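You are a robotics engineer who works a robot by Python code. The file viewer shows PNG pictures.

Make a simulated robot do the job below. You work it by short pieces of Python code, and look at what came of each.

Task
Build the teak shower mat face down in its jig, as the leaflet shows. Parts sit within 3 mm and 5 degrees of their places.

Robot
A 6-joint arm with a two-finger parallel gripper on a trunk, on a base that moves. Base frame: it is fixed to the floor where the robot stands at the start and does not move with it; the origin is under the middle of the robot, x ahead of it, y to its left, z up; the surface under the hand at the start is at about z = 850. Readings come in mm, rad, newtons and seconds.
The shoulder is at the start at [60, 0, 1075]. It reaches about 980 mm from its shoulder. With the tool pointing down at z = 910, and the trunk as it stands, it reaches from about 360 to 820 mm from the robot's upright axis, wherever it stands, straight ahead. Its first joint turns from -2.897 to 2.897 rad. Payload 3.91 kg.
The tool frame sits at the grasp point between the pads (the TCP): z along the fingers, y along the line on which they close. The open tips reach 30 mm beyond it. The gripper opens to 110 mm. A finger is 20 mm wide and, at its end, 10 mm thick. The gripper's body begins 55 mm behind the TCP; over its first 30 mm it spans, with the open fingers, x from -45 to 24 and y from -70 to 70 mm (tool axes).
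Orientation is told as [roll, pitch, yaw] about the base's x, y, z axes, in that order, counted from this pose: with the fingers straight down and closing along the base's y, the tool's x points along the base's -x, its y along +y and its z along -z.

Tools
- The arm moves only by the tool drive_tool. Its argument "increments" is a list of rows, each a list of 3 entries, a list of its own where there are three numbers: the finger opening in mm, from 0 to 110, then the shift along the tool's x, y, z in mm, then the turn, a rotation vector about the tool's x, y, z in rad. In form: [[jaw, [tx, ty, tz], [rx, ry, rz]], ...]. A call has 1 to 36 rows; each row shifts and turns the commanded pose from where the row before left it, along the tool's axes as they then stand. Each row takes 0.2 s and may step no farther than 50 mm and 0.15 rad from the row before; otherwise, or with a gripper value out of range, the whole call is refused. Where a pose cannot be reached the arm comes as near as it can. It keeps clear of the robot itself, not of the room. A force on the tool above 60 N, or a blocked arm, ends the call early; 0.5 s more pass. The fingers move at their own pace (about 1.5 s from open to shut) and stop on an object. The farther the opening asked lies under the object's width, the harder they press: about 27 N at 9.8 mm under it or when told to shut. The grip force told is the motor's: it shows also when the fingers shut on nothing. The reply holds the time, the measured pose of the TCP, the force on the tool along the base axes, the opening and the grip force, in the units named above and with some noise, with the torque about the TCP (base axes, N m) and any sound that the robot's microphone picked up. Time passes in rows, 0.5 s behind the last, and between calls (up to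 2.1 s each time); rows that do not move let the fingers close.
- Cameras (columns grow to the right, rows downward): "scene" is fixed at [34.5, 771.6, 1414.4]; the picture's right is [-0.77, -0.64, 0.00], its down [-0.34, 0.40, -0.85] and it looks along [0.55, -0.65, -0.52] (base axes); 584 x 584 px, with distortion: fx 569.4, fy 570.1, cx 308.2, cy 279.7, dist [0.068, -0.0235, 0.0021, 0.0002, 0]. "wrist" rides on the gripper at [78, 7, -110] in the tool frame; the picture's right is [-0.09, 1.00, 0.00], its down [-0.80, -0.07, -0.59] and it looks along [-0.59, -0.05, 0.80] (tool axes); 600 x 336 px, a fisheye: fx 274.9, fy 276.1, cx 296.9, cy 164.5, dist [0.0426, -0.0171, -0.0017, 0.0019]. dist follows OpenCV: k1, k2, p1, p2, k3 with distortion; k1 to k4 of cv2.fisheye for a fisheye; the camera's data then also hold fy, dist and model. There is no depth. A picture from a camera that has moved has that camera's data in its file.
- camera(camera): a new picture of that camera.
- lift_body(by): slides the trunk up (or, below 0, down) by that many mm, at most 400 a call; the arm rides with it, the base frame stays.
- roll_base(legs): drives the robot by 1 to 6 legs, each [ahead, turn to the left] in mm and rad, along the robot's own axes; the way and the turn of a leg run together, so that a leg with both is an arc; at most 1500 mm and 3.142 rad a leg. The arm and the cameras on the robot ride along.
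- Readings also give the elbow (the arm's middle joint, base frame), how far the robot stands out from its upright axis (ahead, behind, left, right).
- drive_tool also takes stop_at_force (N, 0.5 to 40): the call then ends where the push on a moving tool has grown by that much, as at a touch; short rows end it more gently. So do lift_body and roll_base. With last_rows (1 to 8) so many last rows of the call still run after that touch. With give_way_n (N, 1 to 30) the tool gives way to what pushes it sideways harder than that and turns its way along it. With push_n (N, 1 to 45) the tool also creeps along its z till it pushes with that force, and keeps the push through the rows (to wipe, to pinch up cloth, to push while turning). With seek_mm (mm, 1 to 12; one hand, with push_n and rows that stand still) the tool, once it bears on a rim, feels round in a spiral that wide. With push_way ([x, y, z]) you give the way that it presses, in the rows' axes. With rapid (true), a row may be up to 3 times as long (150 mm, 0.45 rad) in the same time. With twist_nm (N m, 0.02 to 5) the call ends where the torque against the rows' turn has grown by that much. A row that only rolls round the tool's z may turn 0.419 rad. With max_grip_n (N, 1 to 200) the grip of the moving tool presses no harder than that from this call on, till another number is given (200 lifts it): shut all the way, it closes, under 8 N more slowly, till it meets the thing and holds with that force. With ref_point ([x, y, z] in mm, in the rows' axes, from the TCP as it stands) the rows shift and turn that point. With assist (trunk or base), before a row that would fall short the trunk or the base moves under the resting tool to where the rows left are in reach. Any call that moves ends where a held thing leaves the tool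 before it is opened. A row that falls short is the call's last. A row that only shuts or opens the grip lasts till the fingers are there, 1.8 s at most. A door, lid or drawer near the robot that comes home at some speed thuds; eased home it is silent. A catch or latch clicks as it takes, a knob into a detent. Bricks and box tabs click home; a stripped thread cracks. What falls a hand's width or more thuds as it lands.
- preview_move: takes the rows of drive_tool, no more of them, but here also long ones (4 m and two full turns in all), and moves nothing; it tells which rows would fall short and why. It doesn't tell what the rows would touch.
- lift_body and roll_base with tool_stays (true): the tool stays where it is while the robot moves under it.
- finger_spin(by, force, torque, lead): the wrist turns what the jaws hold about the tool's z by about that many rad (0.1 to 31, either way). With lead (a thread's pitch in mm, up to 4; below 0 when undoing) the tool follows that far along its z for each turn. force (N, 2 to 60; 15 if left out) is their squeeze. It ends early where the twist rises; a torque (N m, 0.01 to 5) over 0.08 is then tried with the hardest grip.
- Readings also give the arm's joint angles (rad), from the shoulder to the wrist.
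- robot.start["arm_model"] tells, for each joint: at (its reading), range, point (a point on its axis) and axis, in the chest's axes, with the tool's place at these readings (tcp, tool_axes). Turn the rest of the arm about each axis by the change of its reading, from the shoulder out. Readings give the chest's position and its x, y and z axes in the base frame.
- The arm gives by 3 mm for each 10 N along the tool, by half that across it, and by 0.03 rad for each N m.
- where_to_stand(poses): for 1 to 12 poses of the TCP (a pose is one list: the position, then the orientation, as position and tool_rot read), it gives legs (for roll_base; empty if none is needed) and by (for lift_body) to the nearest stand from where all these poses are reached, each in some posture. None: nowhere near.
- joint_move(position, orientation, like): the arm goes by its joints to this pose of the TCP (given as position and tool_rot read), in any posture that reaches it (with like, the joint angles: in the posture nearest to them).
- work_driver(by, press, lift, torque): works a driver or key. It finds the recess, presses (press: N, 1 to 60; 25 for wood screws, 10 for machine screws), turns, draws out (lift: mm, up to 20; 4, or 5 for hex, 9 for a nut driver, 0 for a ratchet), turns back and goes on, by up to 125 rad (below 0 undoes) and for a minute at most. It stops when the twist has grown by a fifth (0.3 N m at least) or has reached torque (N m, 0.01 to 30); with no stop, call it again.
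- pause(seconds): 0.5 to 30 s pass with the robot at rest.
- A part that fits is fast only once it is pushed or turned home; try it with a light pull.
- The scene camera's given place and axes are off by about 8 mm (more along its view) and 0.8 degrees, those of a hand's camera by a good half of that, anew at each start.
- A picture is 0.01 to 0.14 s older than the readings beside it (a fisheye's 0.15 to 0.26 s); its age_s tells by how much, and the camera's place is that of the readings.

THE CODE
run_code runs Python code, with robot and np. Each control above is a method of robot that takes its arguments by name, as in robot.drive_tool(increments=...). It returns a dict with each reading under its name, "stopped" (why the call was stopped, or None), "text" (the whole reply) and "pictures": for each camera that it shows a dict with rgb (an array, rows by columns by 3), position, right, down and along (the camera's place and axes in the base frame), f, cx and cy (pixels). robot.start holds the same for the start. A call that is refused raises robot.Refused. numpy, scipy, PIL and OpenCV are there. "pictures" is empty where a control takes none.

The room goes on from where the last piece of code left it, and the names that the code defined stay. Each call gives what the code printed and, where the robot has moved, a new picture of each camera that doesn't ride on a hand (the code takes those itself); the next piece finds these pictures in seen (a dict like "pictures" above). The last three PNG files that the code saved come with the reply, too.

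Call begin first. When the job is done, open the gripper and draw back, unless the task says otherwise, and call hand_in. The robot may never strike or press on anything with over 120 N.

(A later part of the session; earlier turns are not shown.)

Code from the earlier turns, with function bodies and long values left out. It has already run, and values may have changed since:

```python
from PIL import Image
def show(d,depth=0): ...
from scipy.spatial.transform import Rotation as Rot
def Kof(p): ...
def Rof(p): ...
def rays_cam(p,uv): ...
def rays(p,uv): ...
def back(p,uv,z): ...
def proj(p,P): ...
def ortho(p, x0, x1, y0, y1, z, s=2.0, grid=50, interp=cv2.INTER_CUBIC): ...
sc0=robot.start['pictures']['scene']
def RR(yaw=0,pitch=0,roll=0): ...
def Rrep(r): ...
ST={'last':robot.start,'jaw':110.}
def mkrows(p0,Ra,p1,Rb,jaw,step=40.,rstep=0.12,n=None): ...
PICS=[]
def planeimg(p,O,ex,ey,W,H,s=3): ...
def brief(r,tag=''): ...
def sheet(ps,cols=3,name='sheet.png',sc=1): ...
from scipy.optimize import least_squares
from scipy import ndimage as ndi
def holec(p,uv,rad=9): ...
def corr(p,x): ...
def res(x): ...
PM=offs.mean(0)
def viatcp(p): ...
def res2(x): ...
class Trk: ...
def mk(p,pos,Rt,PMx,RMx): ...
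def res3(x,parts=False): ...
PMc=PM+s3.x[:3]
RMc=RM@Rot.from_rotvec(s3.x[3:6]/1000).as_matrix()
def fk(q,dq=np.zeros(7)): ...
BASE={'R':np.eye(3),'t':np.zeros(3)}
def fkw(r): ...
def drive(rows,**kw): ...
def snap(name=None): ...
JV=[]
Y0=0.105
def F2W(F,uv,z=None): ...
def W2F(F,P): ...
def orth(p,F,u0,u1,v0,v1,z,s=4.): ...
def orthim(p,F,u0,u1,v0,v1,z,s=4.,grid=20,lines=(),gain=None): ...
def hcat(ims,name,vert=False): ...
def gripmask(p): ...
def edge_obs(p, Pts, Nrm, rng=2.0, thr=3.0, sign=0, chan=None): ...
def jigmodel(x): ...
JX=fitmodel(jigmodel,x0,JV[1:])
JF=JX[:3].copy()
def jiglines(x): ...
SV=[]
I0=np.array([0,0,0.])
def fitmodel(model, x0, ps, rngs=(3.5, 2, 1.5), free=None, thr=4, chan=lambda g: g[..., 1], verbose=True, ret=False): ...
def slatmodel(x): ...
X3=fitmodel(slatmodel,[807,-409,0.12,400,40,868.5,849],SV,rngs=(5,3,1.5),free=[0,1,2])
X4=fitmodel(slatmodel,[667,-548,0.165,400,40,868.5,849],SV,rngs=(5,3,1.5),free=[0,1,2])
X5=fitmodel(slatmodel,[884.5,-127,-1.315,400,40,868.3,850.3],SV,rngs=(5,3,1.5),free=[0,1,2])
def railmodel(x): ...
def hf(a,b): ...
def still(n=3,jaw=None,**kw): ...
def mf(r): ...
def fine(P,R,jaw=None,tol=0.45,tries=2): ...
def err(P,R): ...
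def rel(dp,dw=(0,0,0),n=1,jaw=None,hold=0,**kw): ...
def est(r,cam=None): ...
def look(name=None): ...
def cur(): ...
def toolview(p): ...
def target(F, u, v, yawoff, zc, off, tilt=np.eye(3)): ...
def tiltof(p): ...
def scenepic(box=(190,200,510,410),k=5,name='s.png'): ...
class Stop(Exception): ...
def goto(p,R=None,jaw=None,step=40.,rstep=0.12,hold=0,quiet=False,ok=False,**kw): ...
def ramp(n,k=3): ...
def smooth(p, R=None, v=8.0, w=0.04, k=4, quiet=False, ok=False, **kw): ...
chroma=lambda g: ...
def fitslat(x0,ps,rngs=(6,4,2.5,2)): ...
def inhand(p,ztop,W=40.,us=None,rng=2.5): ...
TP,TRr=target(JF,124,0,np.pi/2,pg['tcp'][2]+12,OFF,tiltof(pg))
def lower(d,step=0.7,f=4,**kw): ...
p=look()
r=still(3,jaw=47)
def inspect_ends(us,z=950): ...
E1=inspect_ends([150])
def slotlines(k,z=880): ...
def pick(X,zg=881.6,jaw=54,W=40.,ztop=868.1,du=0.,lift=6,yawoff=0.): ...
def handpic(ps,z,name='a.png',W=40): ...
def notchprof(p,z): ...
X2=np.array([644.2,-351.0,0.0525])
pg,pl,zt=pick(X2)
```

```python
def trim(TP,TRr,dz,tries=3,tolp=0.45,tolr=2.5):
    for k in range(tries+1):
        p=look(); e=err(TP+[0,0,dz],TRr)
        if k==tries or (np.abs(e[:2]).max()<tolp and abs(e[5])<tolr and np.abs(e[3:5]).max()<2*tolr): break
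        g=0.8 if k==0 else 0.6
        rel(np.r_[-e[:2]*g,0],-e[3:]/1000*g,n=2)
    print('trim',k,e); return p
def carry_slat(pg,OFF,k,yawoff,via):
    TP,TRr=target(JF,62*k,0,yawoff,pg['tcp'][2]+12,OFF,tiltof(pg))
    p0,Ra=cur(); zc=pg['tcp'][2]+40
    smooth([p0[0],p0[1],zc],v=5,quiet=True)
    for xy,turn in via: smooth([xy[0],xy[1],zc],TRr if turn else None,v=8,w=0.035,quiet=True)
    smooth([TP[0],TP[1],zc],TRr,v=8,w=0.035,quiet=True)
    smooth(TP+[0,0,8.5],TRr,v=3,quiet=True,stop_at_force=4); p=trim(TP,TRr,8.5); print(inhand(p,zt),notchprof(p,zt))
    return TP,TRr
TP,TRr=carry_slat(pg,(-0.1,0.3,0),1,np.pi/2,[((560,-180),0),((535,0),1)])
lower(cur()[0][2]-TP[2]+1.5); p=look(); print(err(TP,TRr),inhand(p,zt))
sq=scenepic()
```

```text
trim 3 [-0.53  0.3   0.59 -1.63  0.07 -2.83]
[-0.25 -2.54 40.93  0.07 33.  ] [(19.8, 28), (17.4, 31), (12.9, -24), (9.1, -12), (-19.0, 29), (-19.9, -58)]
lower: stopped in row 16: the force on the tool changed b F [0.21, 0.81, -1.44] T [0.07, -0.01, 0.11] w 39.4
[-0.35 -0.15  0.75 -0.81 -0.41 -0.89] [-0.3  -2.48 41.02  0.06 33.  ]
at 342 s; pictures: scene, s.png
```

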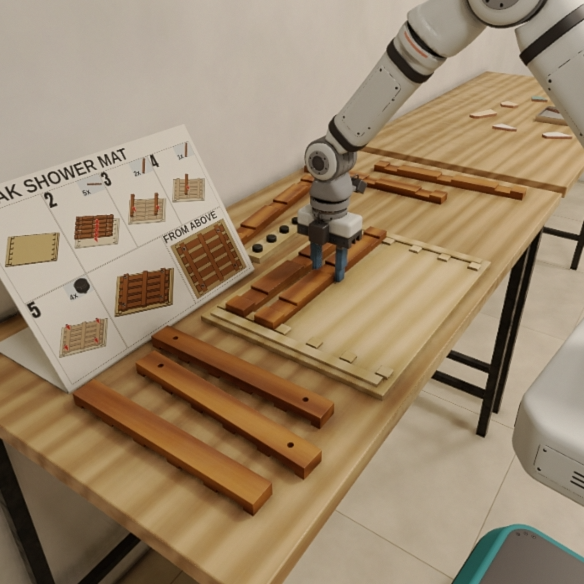

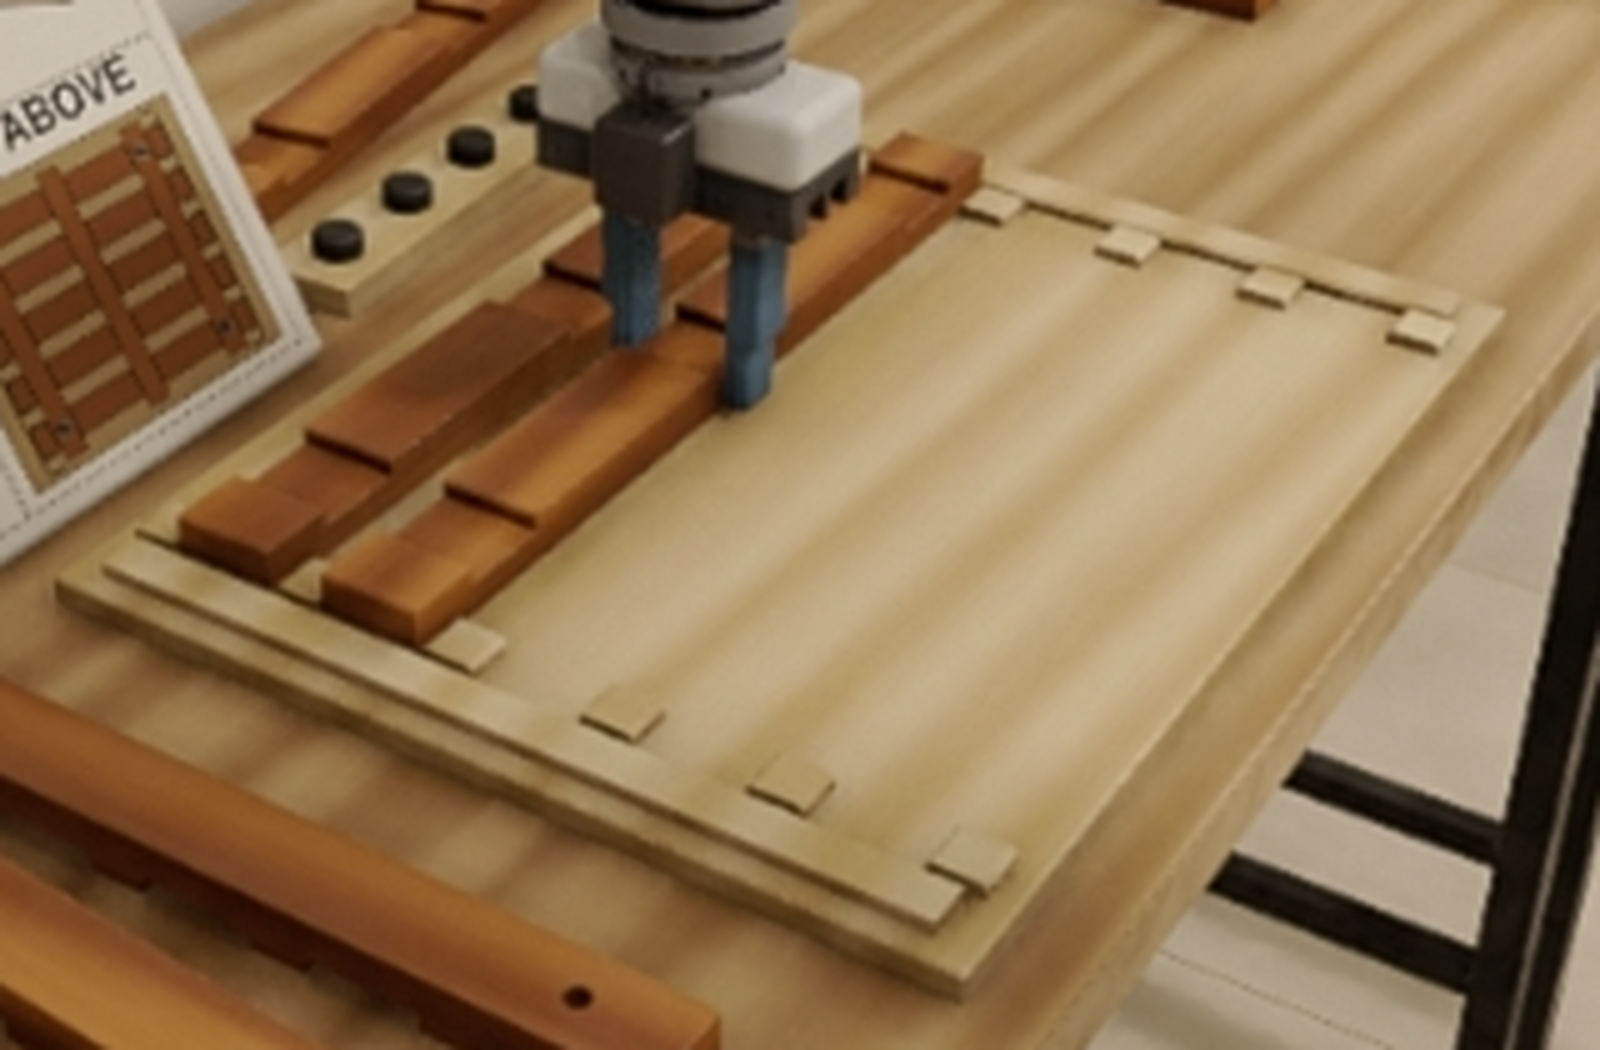

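```python
def release(jaw=47):
    r=rel([0,0,-0.6],n=2,hold=2); print('F',r.get('mean force'),r['wrist_torque'])
    r=still(3,jaw=jaw); r=rel([0,0,25],n=6,stop_at_force=5)
    if r['stopped']: brief(r); raise Stop()
    goto(cur()[0]+[0,0,35],quiet=True)
release()
E2=inspect_ends([95])
SL=sum([slotlines(k) for k in range(-2,3)],[])
hcat([orthim(E2[1],JF,15,170,110,240,880,s=6,grid=10,lines=SL),orthim(E2[0],JF,15,170,-240,-110,880,s=6,grid=10,lines=SL)],'a.png')
print(robot.where_to_stand(poses=[[X[0],X[1],882,0,0,X[2]] for X in(X3,X4,X5)]+[[*F2W(JF,[-124,0],893),0,0,1.68],[*F2W(JF,[-124,0],893),0,0,-1.46]])['text'])
```

```text
F [0.26, -0.1, 0.67] [-0.27, -0.04, -0.06]
legs: [[0.0, -0.588], [270.4, 0.0], [0.0, 0.588]]
by: -200.0
at 353 s; pictures: scene, a.png
```

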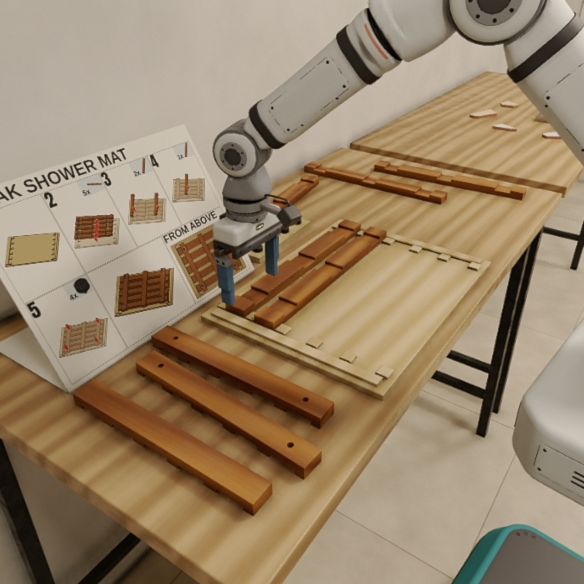

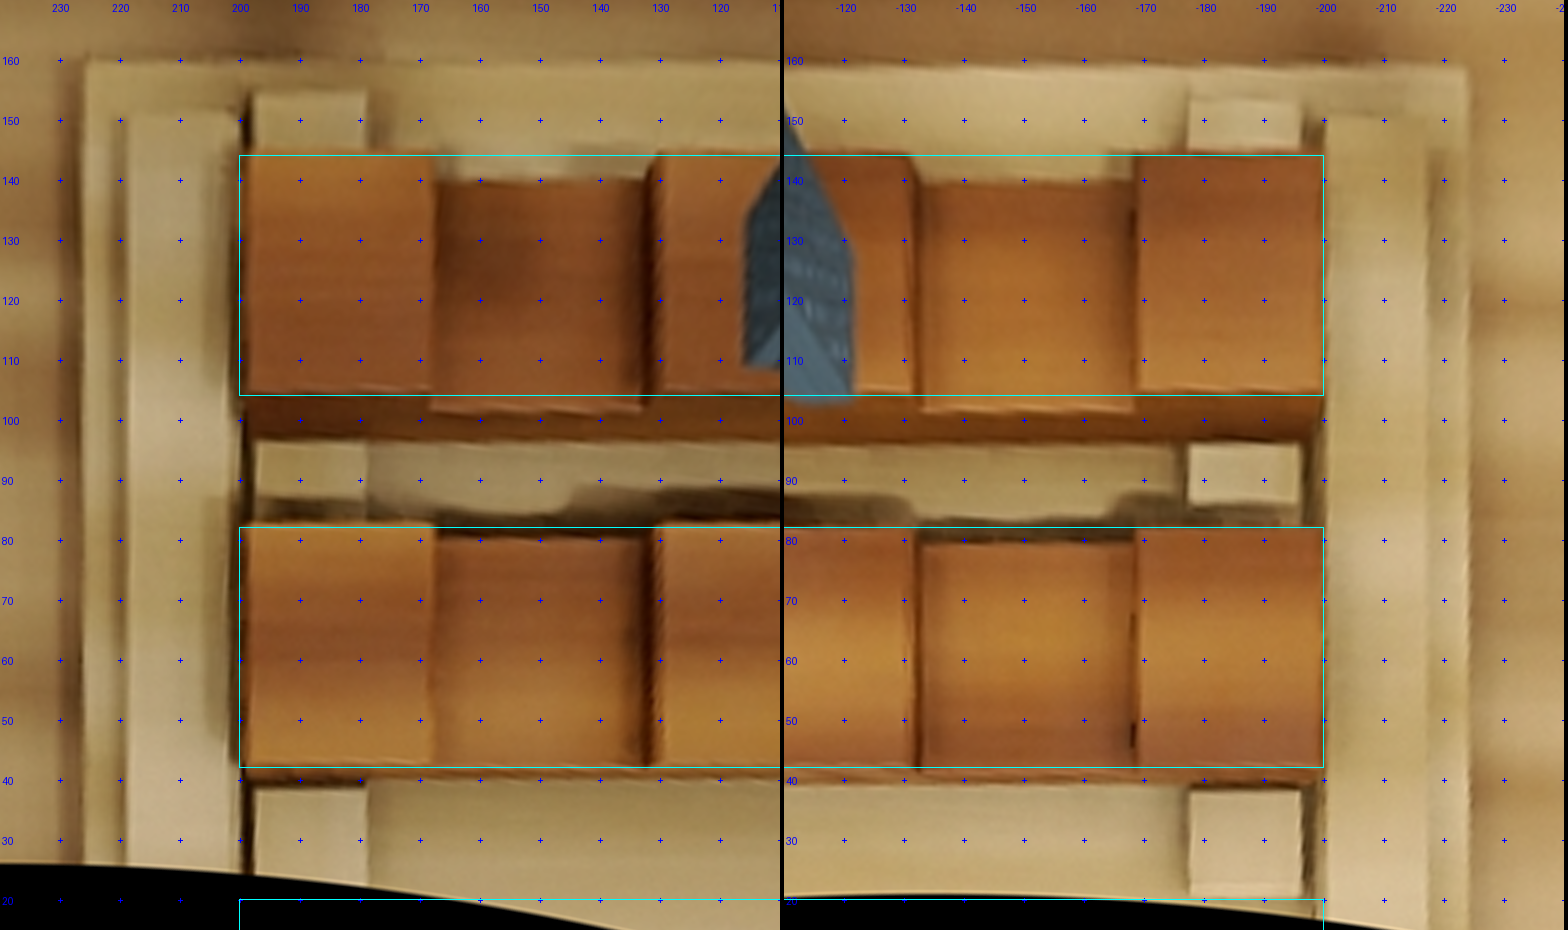

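```python
for z in(800,850,900,950,1000): print(z,back(sc0,[[513,440],[530,474],[521,400],[560,352]],z)[:,:2].round(0).tolist())
print('legs',back(sc0,[[481,435],[497,411]],0)[:,:2].round(0), 'base',back(sc0,[[520,524],[490,535]],200)[:,:2].round(0))
goto([480,60,1080],RR(0.1),quiet=True)
goto([430,-60,1100],RR(0.1,0.5),quiet=True); look('w.png')
goto([450,0,1100],RR(0.1),quiet=True); print(ST['last']['text'])
```

```text
800 [[184.0, 147.0], [144.0, 189.0], [207.0, 62.0], [204.0, -93.0]]
850 [[172.0, 198.0], [135.0, 236.0], [193.0, 120.0], [190.0, -23.0]]
900 [[160.0, 248.0], [126.0, 283.0], [179.0, 177.0], [176.0, 48.0]]
950 [[147.0, 299.0], [117.0, 331.0], [165.0, 235.0], [162.0, 118.0]]
1000 [[135.0, 350.0], [108.0, 378.0], [151.0, 293.0], [149.0, 188.0]]
legs [[ 465. -619.]
 [ 472. -757.]] base [[ 213. -223.]
 [ 254. -149.]]
t: 358.2
position: [449.8, 0.1, 1100.5]
tool_rot: [-0.002, -0.003, 0.102]
ft_force: [-0.5, 0.1, 0.3]
wrist_torque: [0.03, 0.01, 0.02]
width: 100.3
grip_force: 0.0
joint angles: [0.002, 0.049, 0.0, 2.093, -0.002, 0.997, -0.101]
elbow: [119.5, -0.6, 1475.0]
joints allow a turn about the tool's z of: [2.967, -2.793]
trunk travel left (down, up): [-501.0, 109.0]
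robot x, y, heading: [-0.2, 0.7, -0.003]
stands out: [496.0, 260.0, 263.0, 263.0]
chest position: [0.2, -0.6, 1075.4]
chest axes: [[1.0, 0.0001, 0.0], [-0.0001, 1.0, 0.0], [0.0, 0.0, 1.0]]
at 358 s; pictures: scene, w.png
```

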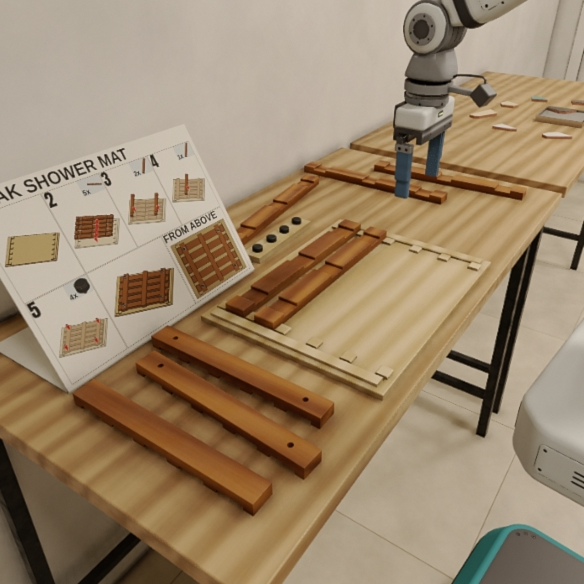

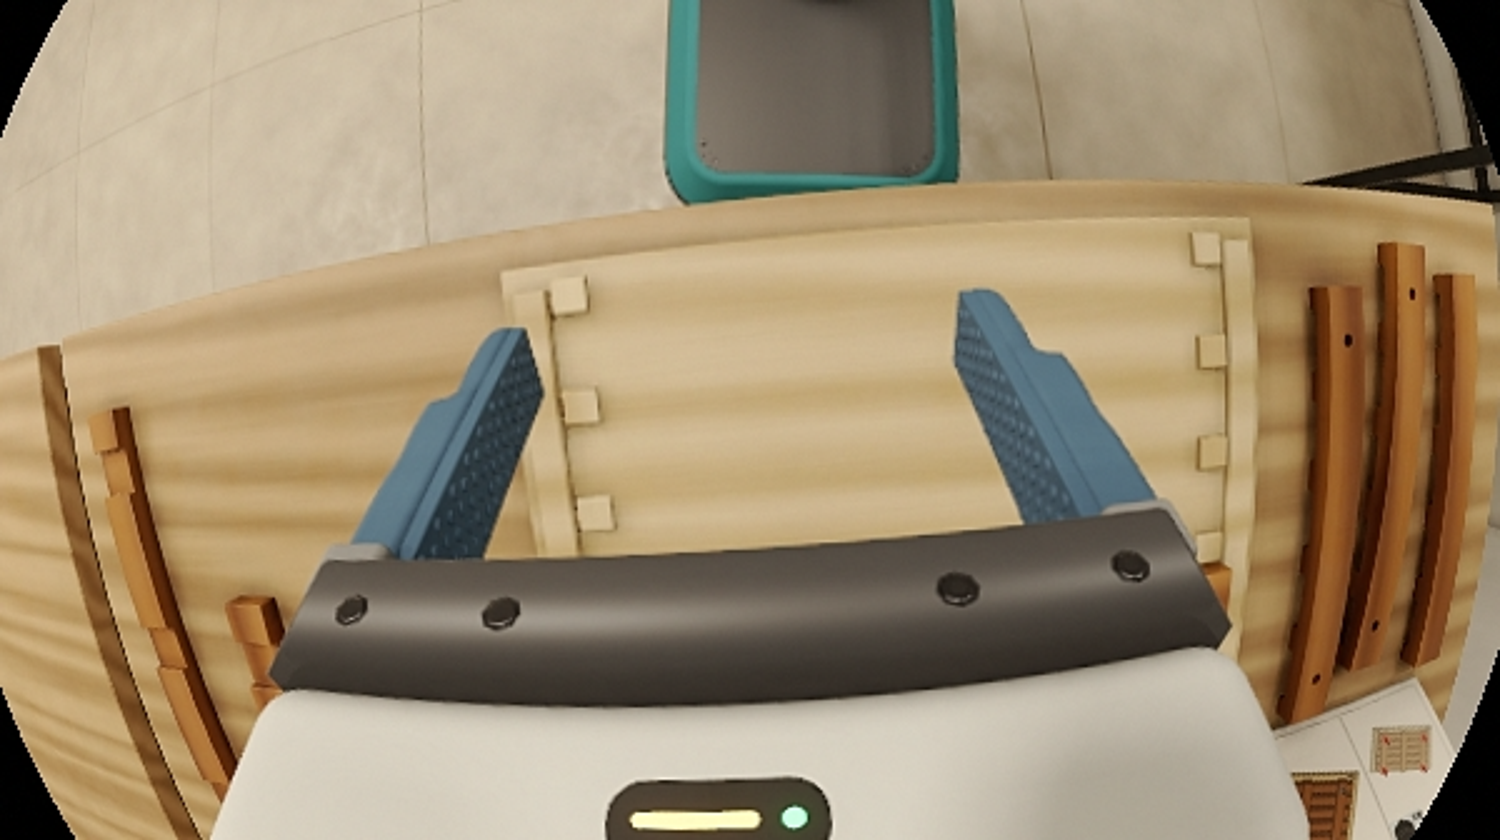

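```python
r=robot.roll_base(legs=[[0,-1.571],[210,0],[0,1.681]]); print(r['text'])
if not r['stopped']:
    r=robot.roll_base(legs=[[88,0]],stop_at_force=10); print(r['text'])
ST['last']=r
```

```text
t: 368.6
position: [447.7, -170.5, 1100.8]
tool_rot: [-0.001, -0.002, 0.204]
ft_force: [-0.1, -0.7, 0.1]
wrist_torque: [0.0, 0.03, 0.0]
width: 100.3
grip_force: 0.0
joint angles: [0.002, 0.049, 0.0, 2.093, 0.0, 0.998, -0.101]
elbow: [117.2, -207.0, 1475.3]
trunk travel left (down, up): [-501.0, 109.0]
robot x, y, heading: [4.0, -220.0, 0.107]
stands out: [495.0, 260.0, 263.0, 263.0]
chest position: [3.0, -217.9, 1076.0]
chest axes: [[0.9945, 0.1047, 0.0001], [-0.1047, 0.9945, 0.0], [-0.0001, 0.0, 1.0]]
t: 371.0
position: [536.8, -160.0, 1100.7]
tool_rot: [-0.001, -0.001, 0.207]
ft_force: [0.2, 0.5, -0.5]
wrist_torque: [-0.04, 0.05, 0.0]
width: 100.3
grip_force: 0.0
joint angles: [0.002, 0.049, 0.0, 2.093, 0.0, 0.998, -0.101]
elbow: [204.4, -191.7, 1472.3]
trunk travel left (down, up): [-501.0, 109.0]
robot x, y, heading: [90.1, -208.4, 0.113]
stands out: [496.0, 260.0, 263.0, 263.0]
chest position: [90.5, -208.0, 1076.1]
chest axes: [[0.9942, 0.1077, -0.0003], [-0.1077, 0.9942, 0.0], [0.0003, 0.0001, 1.0]]
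at 371 s; pictures: scene
```

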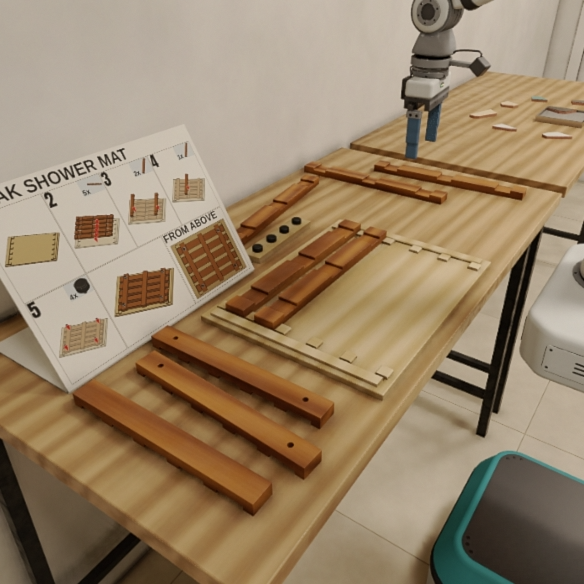

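```python
def setbase(r):
    a=np.array(r['chest axes']); BASE['R']=Rot.from_euler('z',np.arctan2(a[0,1]-a[1,0],a[0,0]+a[1,1])).as_matrix(); BASE['t']=np.array([*r['chest position'][:2],0.])
def fitbase(ps):
    yaw=np.mean([np.arctan2(p['read']['chest axes'][0][1]-p['read']['chest axes'][1][0],p['read']['chest axes'][0][0]+p['read']['chest axes'][1][1]) for p in ps])
    BASE['R']=Rot.from_euler('z',yaw).as_matrix(); BASE['t']=np.zeros(3)
    d=np.array([[np.array(p['read']['position'])-fkw(p['read']),p['rawcam']['position']-p['Rt']@PM-fkw(p['read'])] for p in ps]).reshape(-1,3)
    BASE['t']=d.mean(0); print('base',yaw,BASE['t'],d.std(0),'chest',np.mean([p['read']['chest position'] for p in ps],0))
    for p in ps:
        pos,Rt=est(p['read'],p['rawcam']); p.update(mk(p,pos,Rt,PMc,RMc)); p['tcp']=pos; p['Rt']=Rt
def snap(name=None):
    r0=robot.pause(seconds=0.5); ST['last']=r0
    p=robot.camera(camera='wrist')['pictures']['wrist']
    pos,Rt=est(r0,p); q=mk(p,pos,Rt,PMc,RMc); q['tcp']=pos; q['Rt']=Rt; q['width']=r0['width']; q['read']=r0; q['rawcam']=p
    PICS.append(q)
    if name: Image.fromarray(p['rgb']).resize((1500,840),Image.BICUBIC).save(name)
    return q
setbase(ST['last'])
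JV2=[]
for P,R in [([550,-150,945],RR(Y0)),([470,-160,945],RR(Y0)),([480,-170,945],RR(Y0+1.571)),([560,-160,945],RR(Y0+1.571)),([500,100,980],RR(Y0)),([500,215,945],RR(Y0)),([410,205,945],RR(Y0)),([410,240,945],RR(Y0-1.571)),([510,250,945],RR(Y0-1.571))]:
    goto(P,R,jaw=110,quiet=True); JV2.append(look())
fitbase(JV2)
def fitjig(x0,ps,keep,free=(0,1,2,3),rngs=(2.,1.5,1.3)):
    x=np.array(x0,float); free=list(free)
    for rg in rngs:
        P,Nn,tag=jigmodel(x); idx=np.nonzero(keep(W2F(x[:3],P),tag))[0]; A=[]
        for p in ps:
            oo=edge_obs(p,P[idx],Nn[idx],rg,4,-1)
            if len(oo): A.append((p,idx[[o[0] for o in oo]],np.array([o[1] for o in oo]),np.array([o[2] for o in oo])))
        def f(y):
            z=x.copy(); z[free]=y; P=jigmodel(z)[0]
            return np.concatenate([((proj(p,P[i])-a)*n).sum(1) for p,i,a,n in A])
        s=least_squares(f,x[free],loss='soft_l1',f_scale=0.3); x[free]=s.x
    print(len(s.fun),np.median(np.abs(s.fun)).round(2),np.round(x[:4],4).tolist()); return x
kp=lambda uv,tag:uv[:,0]<15
_=fitjig(JX,JV[1:],kp); JX2=fitjig(JX,JV2,kp)
hcat([orthim(JV2[i],JF,-180,100,160,240,JX[3],s=3.3,lines=jiglines(JX),grid=0) for i in (5,6,8)]+[orthim(JV2[i],JF,-180,100,-240,-160,JX[3],s=3.3,lines=jiglines(JX),grid=0) for i in (0,1,2)],'a.png')
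```

```text
base 0.1077749602077876 [  89.24 -207.66    0.34] [0.63 0.62 0.56] chest [  89.79 -208.13 1076.29]
352 0.35 [529.2593, 37.11, 0.1106, 865.9969]
338 0.36 [528.8999, 36.8859, 0.1117, 866.2605]
at 392 s; pictures: scene, a.png
```

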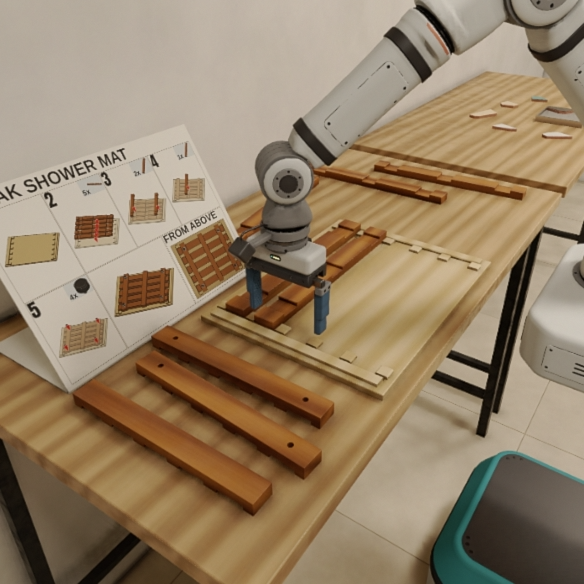

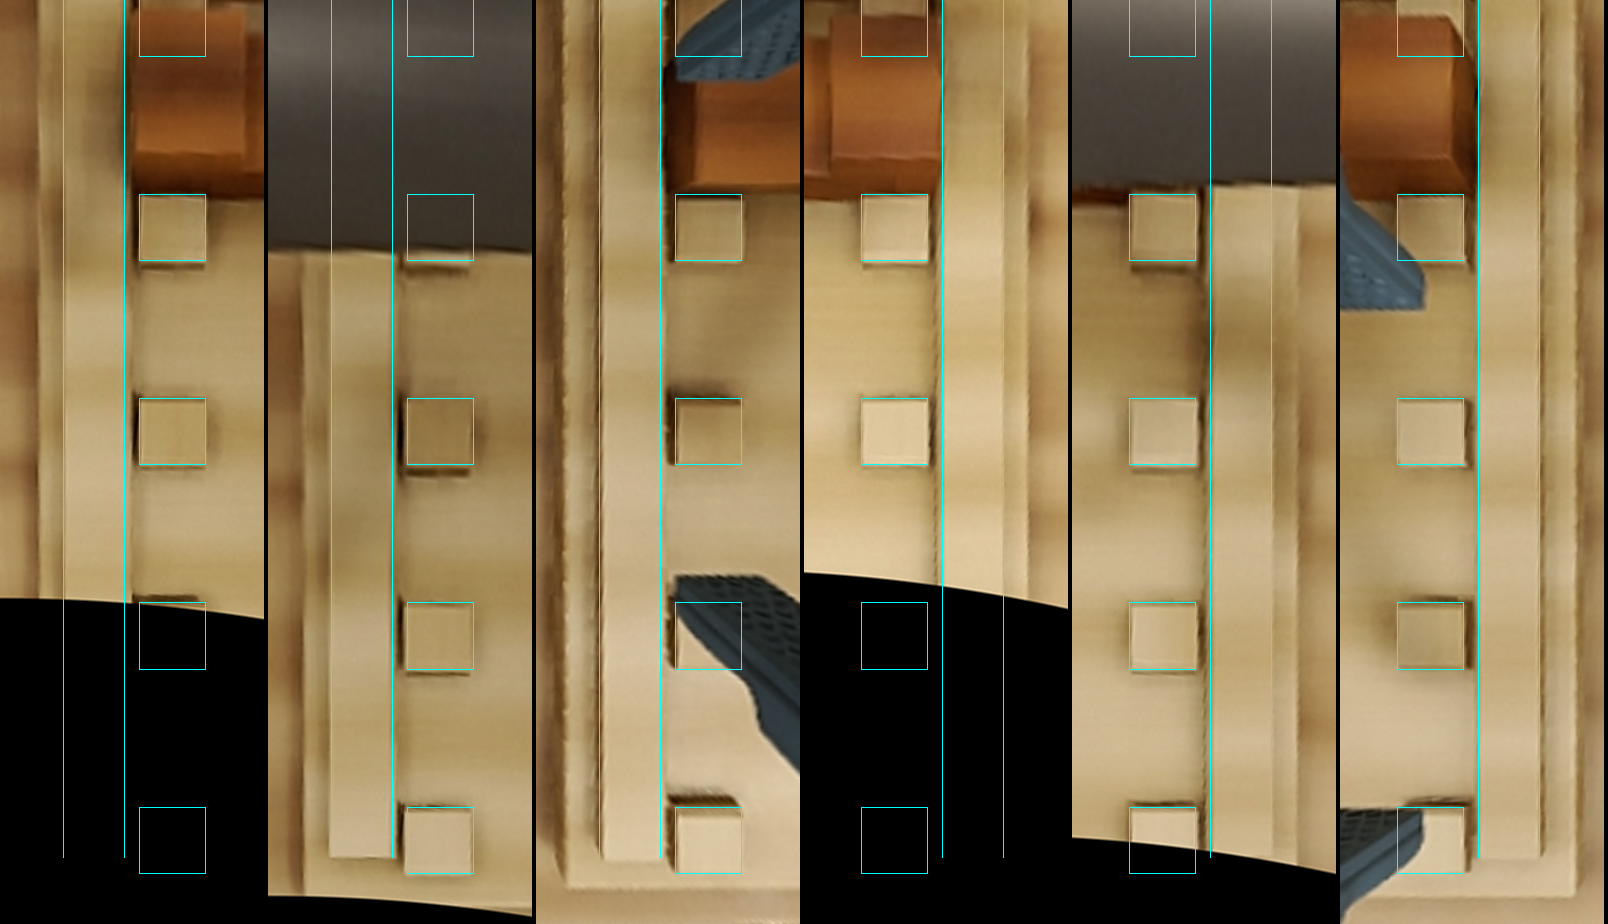

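```python
JF=np.array([529.05,37.0,0.1112])
goto([520,100,980],RR(0.1),quiet=True); goto([760,-380,980],RR(0.12),quiet=True); pa=look()
X3=fitslat(X3,SV+[pa],rngs=(3,2)); X4=fitslat(X4,SV+[pa],rngs=(3,2)); X5=fitslat(X5,SV,rngs=(3,2))
pg,pl,zt=pick(X3); print(notchprof(pl,zt)); handpic([pg,pl],zt)
```

```text
164 rms 0.51 med 0.33 [806.8036, -409.7368, 0.1275, 400.8, 40.5, 868.2, 850.3] sd [0.107, 0.088, 0.001]
115 rms 0.42 med 0.23 [667.5591, -550.8978, 0.1751, 400.8, 40.5, 868.2, 850.3] sd [0.169, 0.087, 0.001]
124 rms 0.46 med 0.26 [885.2333, -126.696, -1.3135, 400.8, 40.5, 868.2, 850.3] sd [0.087, 0.132, 0.001]
grip t 405.9 p [806.2, -410.3, 881.0] rot [-0.002, 0.001, 0.126] F [0.0, 0.5, -0.3] T [0.0, 0.06, 0.04] w 39.4 g 26.3 stop None
    > mean force: [-0.49, -0.05, 0.23]
err [-0.26 -0.32 -0.14 -2.32  0.7  -2.57] inhand [ 0.91  8.   41.38  0.15 33.  ]
lifted [-0.02, 0.04, -2.27] [0.01, 0.03, 0.0] 39.4 [ 0.77  5.18 41.31  0.14 33.  ]
[(21.1, -20), (18.9, 73), (17.2, -6), (16.1, 7), (14.8, -43), (13.6, 24), (12.4, -7), (10.4, -8), (-16.6, 33), (-18.2, -80)]
at 408 s; pictures: scene, a.png
```

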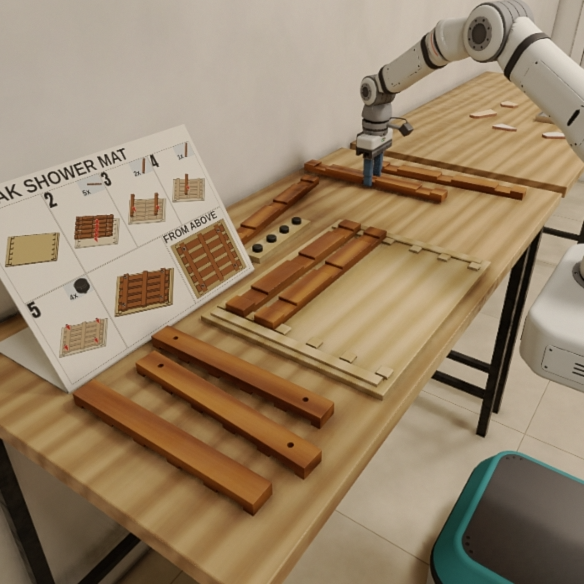

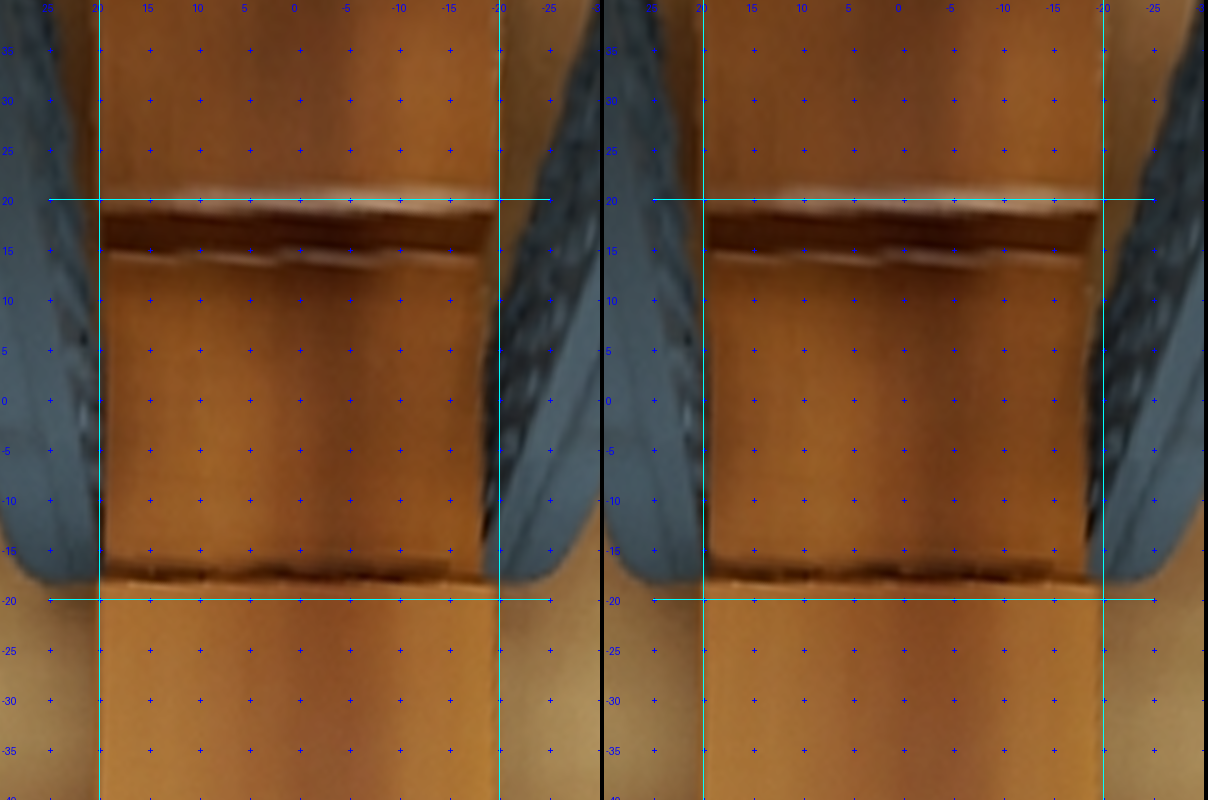

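```python
TP,TRr=carry_slat(pg,(1.2,0.3,0),0,np.pi/2,[((620,-380),0),((560,-190),0),((550,0),1)])
lower(cur()[0][2]-TP[2]+1.5); p=look(); print(err(TP,TRr),inhand(p,zt))
sq=scenepic()
```

```text
trim 0 [ 0.05 -0.04 -0.86  2.3  -0.18  0.39]
[-0.39 -4.24 41.32  0.06 33.  ] [(21.1, 18), (18.9, 33), (14.2, -21), (10.4, -10), (-17.5, 18), (-18.5, -45)]
lower: stopped in row 14: the force on the tool changed b F [-0.08, 0.19, -2.32] T [-0.02, -0.02, -0.01] w 39.4
[ 0.79  0.72  0.92  2.63 -0.81  0.88] [-0.37 -2.91 41.33  0.04 33.  ]
at 444 s; pictures: scene, s.png
```

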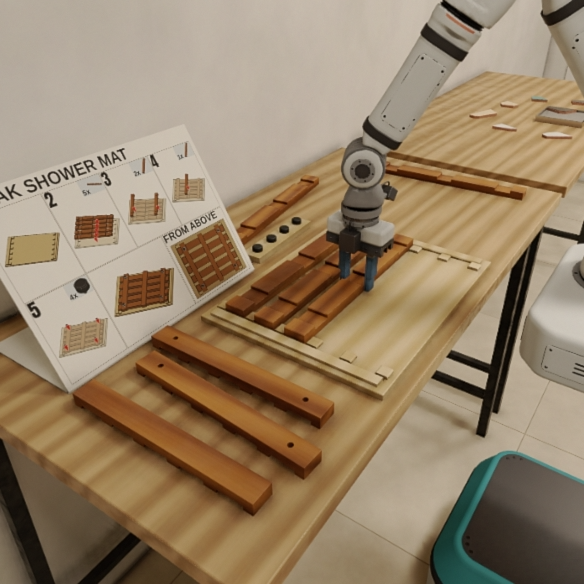

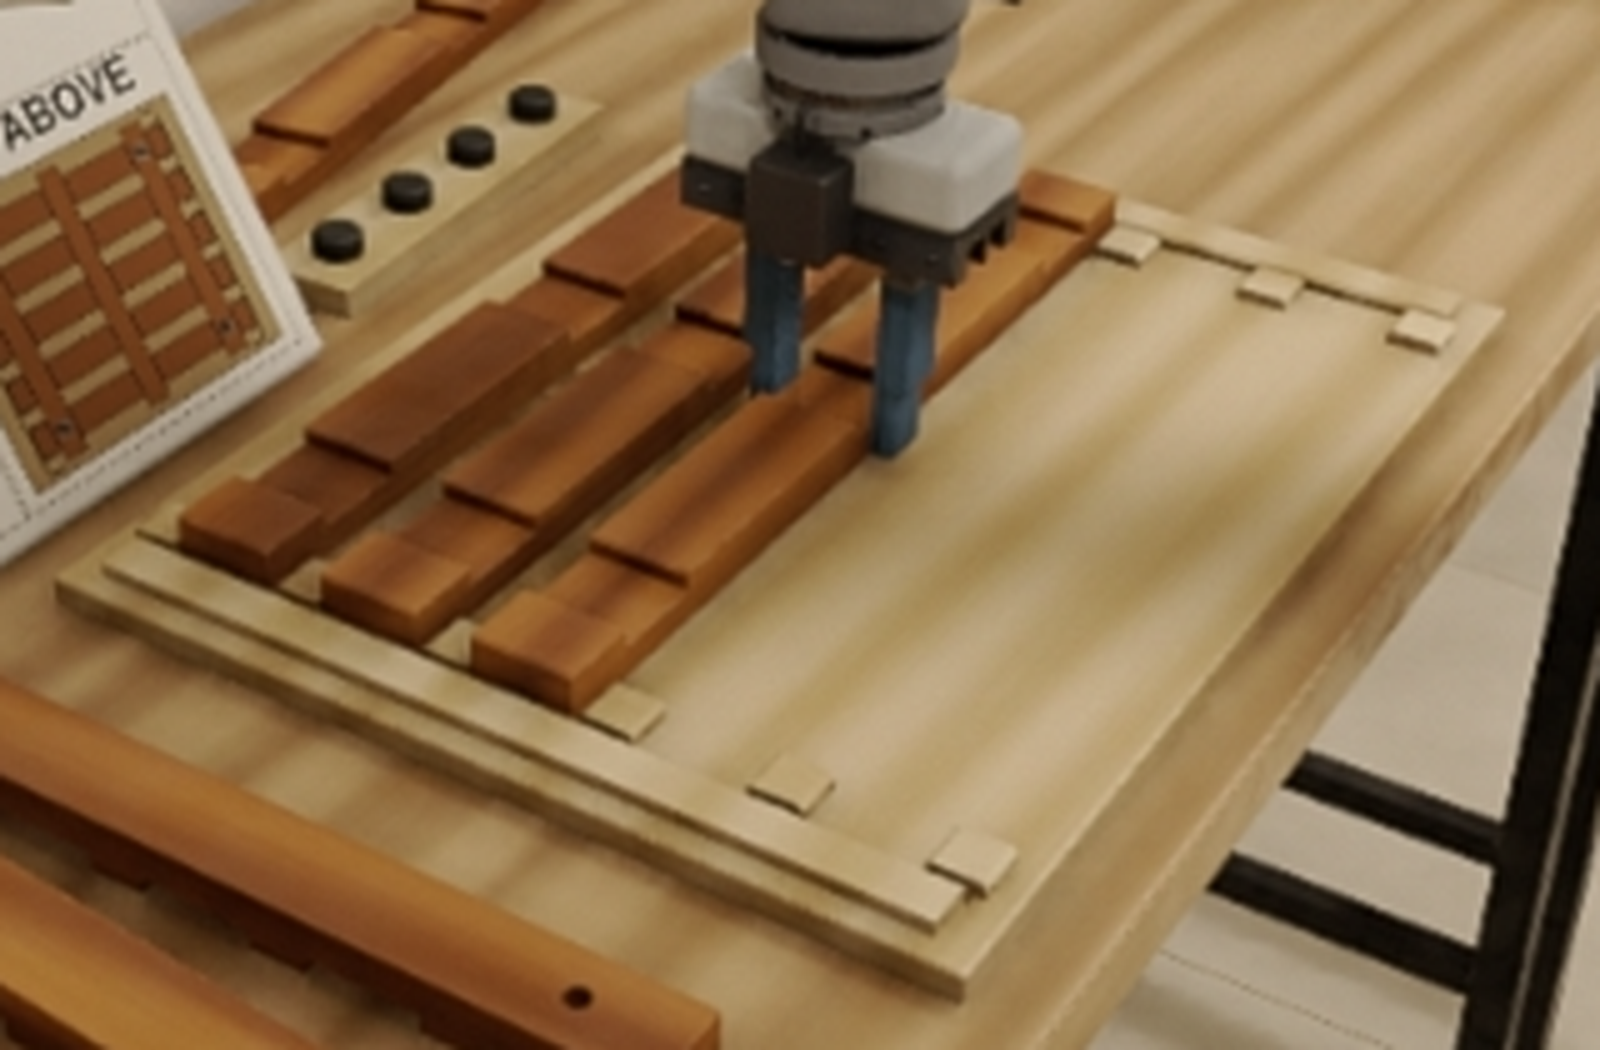

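```python
release()
E3=inspect_ends([35])
SL=sum([slotlines(k) for k in range(-2,3)],[])
hcat([orthim(E3[1],JF,-45,100,110,240,880,s=6,grid=10,lines=SL),orthim(E3[0],JF,-45,100,-240,-110,880,s=6,grid=10,lines=SL)],'b.png')
goto([580,0,980],RR(0.1),quiet=True); goto([650,-540,980],RR(0.17),quiet=True)
pg,pl,zt=pick(X4); print(notchprof(pl,zt)); handpic([pg,pl],zt)
```

```text
F [-0.26, 0.05, 0.01] [0.1, 0.05, 0.05]
grip t 467.2 p [667.9, -552.7, 880.8] rot [0.008, 0.0, 0.172] F [-1.5, 0.5, 0.6] T [0.01, -0.03, 0.0] w 39.5 g 27.5 stop None
    > mean force: [-0.7, 0.31, 0.1]
err [ 0.04 -1.17 -1.05  8.41  1.29 -3.47] inhand [ 0.92  9.43 41.01  0.09 33.  ]
lifted [-0.01, 0.35, -2.25] [-0.01, 0.0, 0.0] 39.5 [ 0.91  9.67 41.01  0.09 33.  ]
[(18.1, 48), (13.8, -24), (12.7, 10), (9.4, -9), (-17.0, 12), (-18.1, 21), (-19.2, -66)]
at 469 s; pictures: scene, b.png, a.png
```

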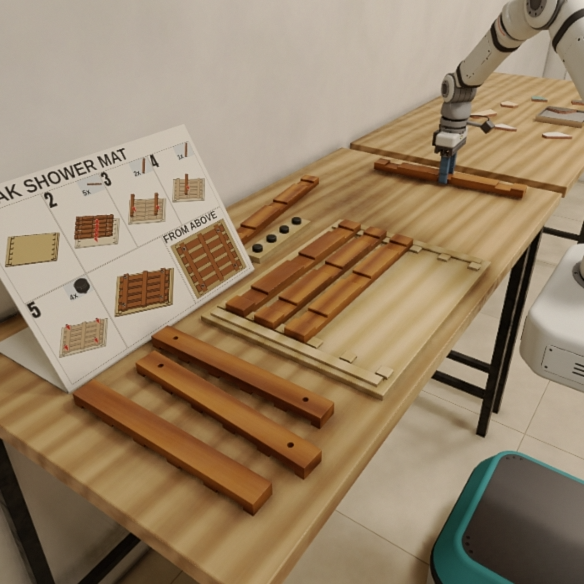

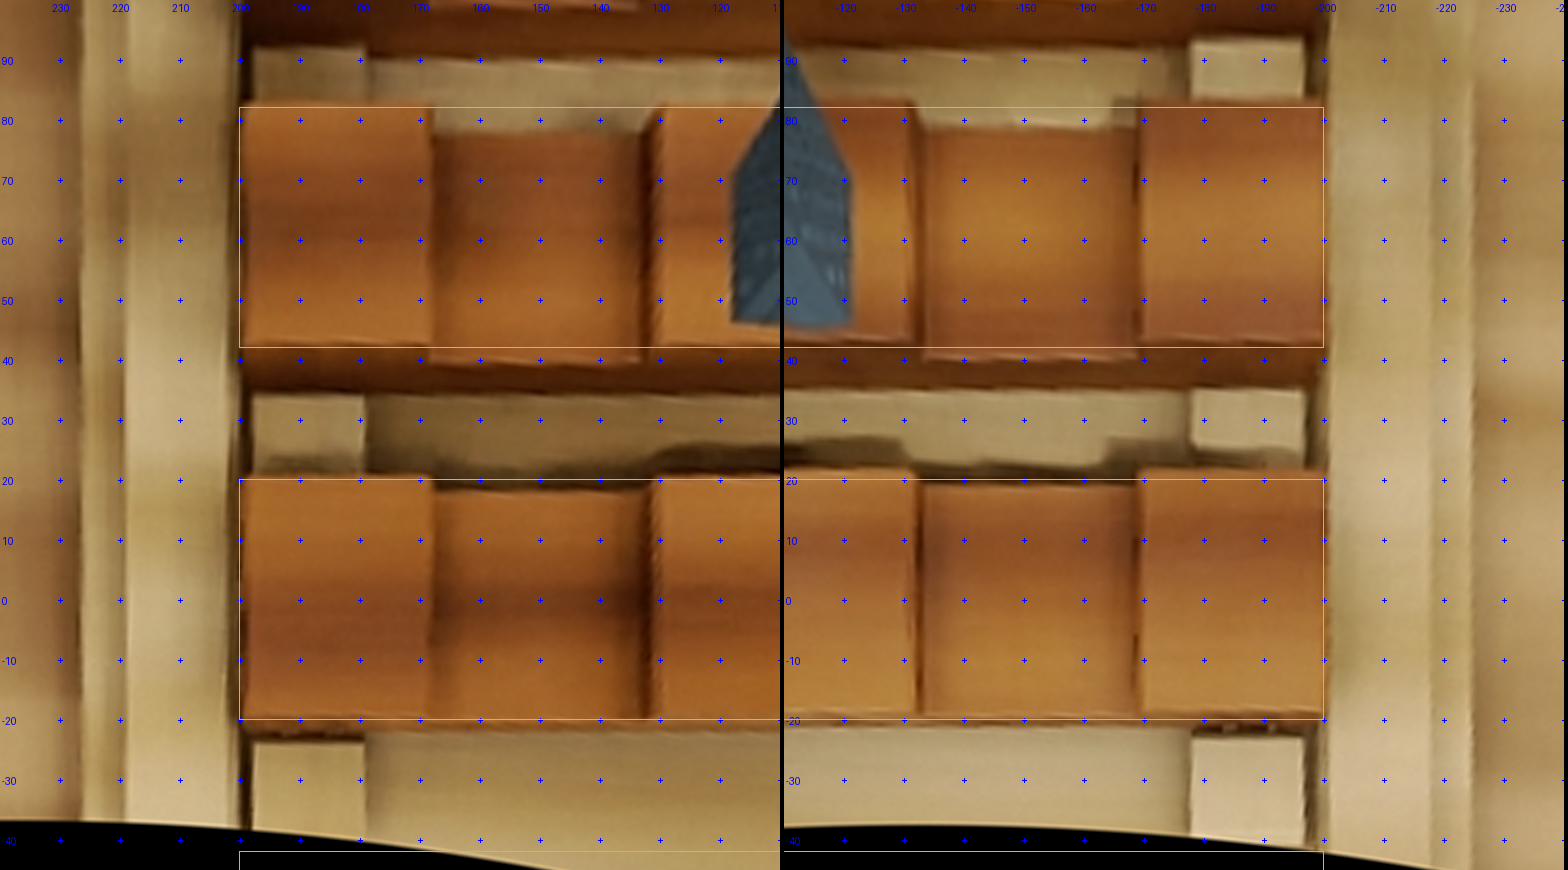

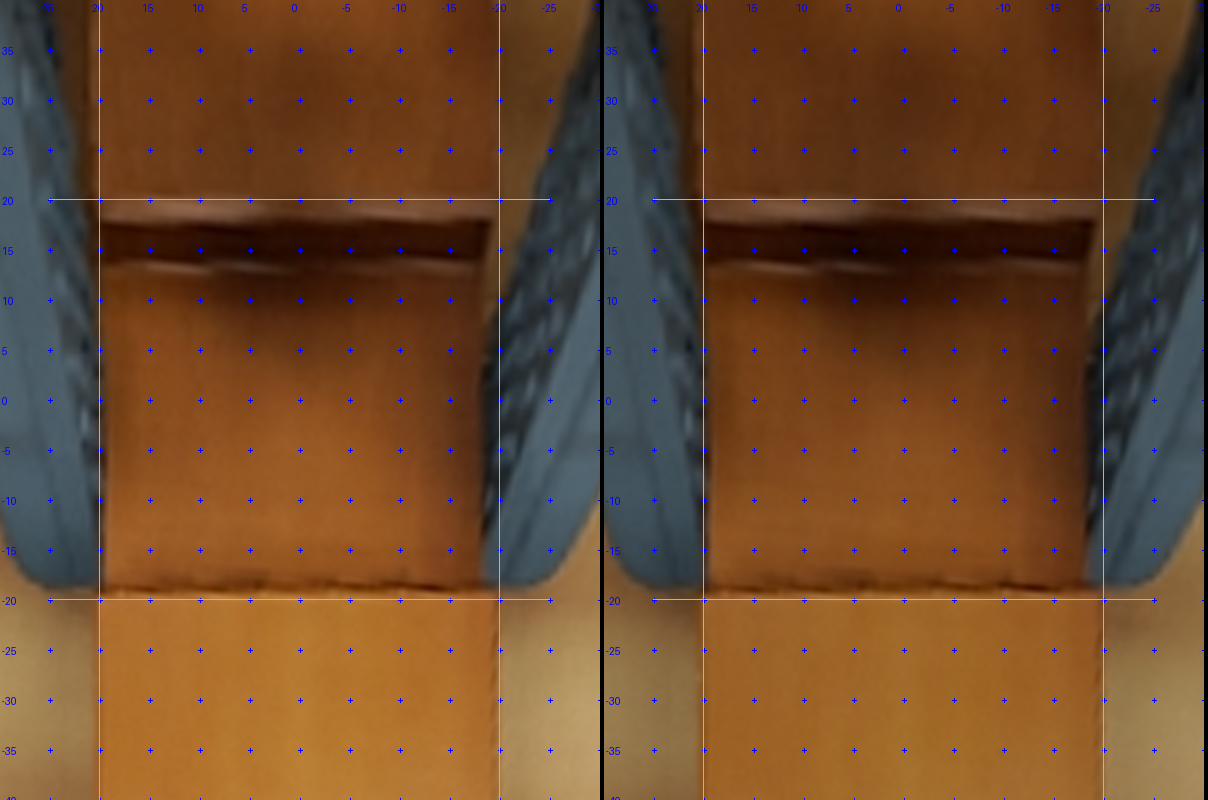

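```python
TP,TRr=carry_slat(pg,(0.3,0.3,0),-1,np.pi/2,[((590,-350),0),((560,-190),0),((550,0),1)])
lower(cur()[0][2]-TP[2]+1.5); p=look(); print(err(TP,TRr),inhand(p,zt))
sq=scenepic()
```

```text
trim 3 [-0.51 -0.73  0.73 -5.53 -1.4   1.5 ]
[-0.22 -0.33 41.3   0.05 33.  ] [(20.1, 25), (18.1, 40), (13.3, -24), (9.6, -11), (-18.2, 15), (-19.4, -56)]
lower: stopped in row 13: the force on the tool changed b F [-0.15, 1.14, -1.09] T [-0.13, -0.02, -0.05] w 39.5
[ 0.72 -0.11  2.81 -6.38  3.2  -1.24] [-0.31 -1.87 41.39  0.05 33.  ]
at 508 s; pictures: scene, s.png
```

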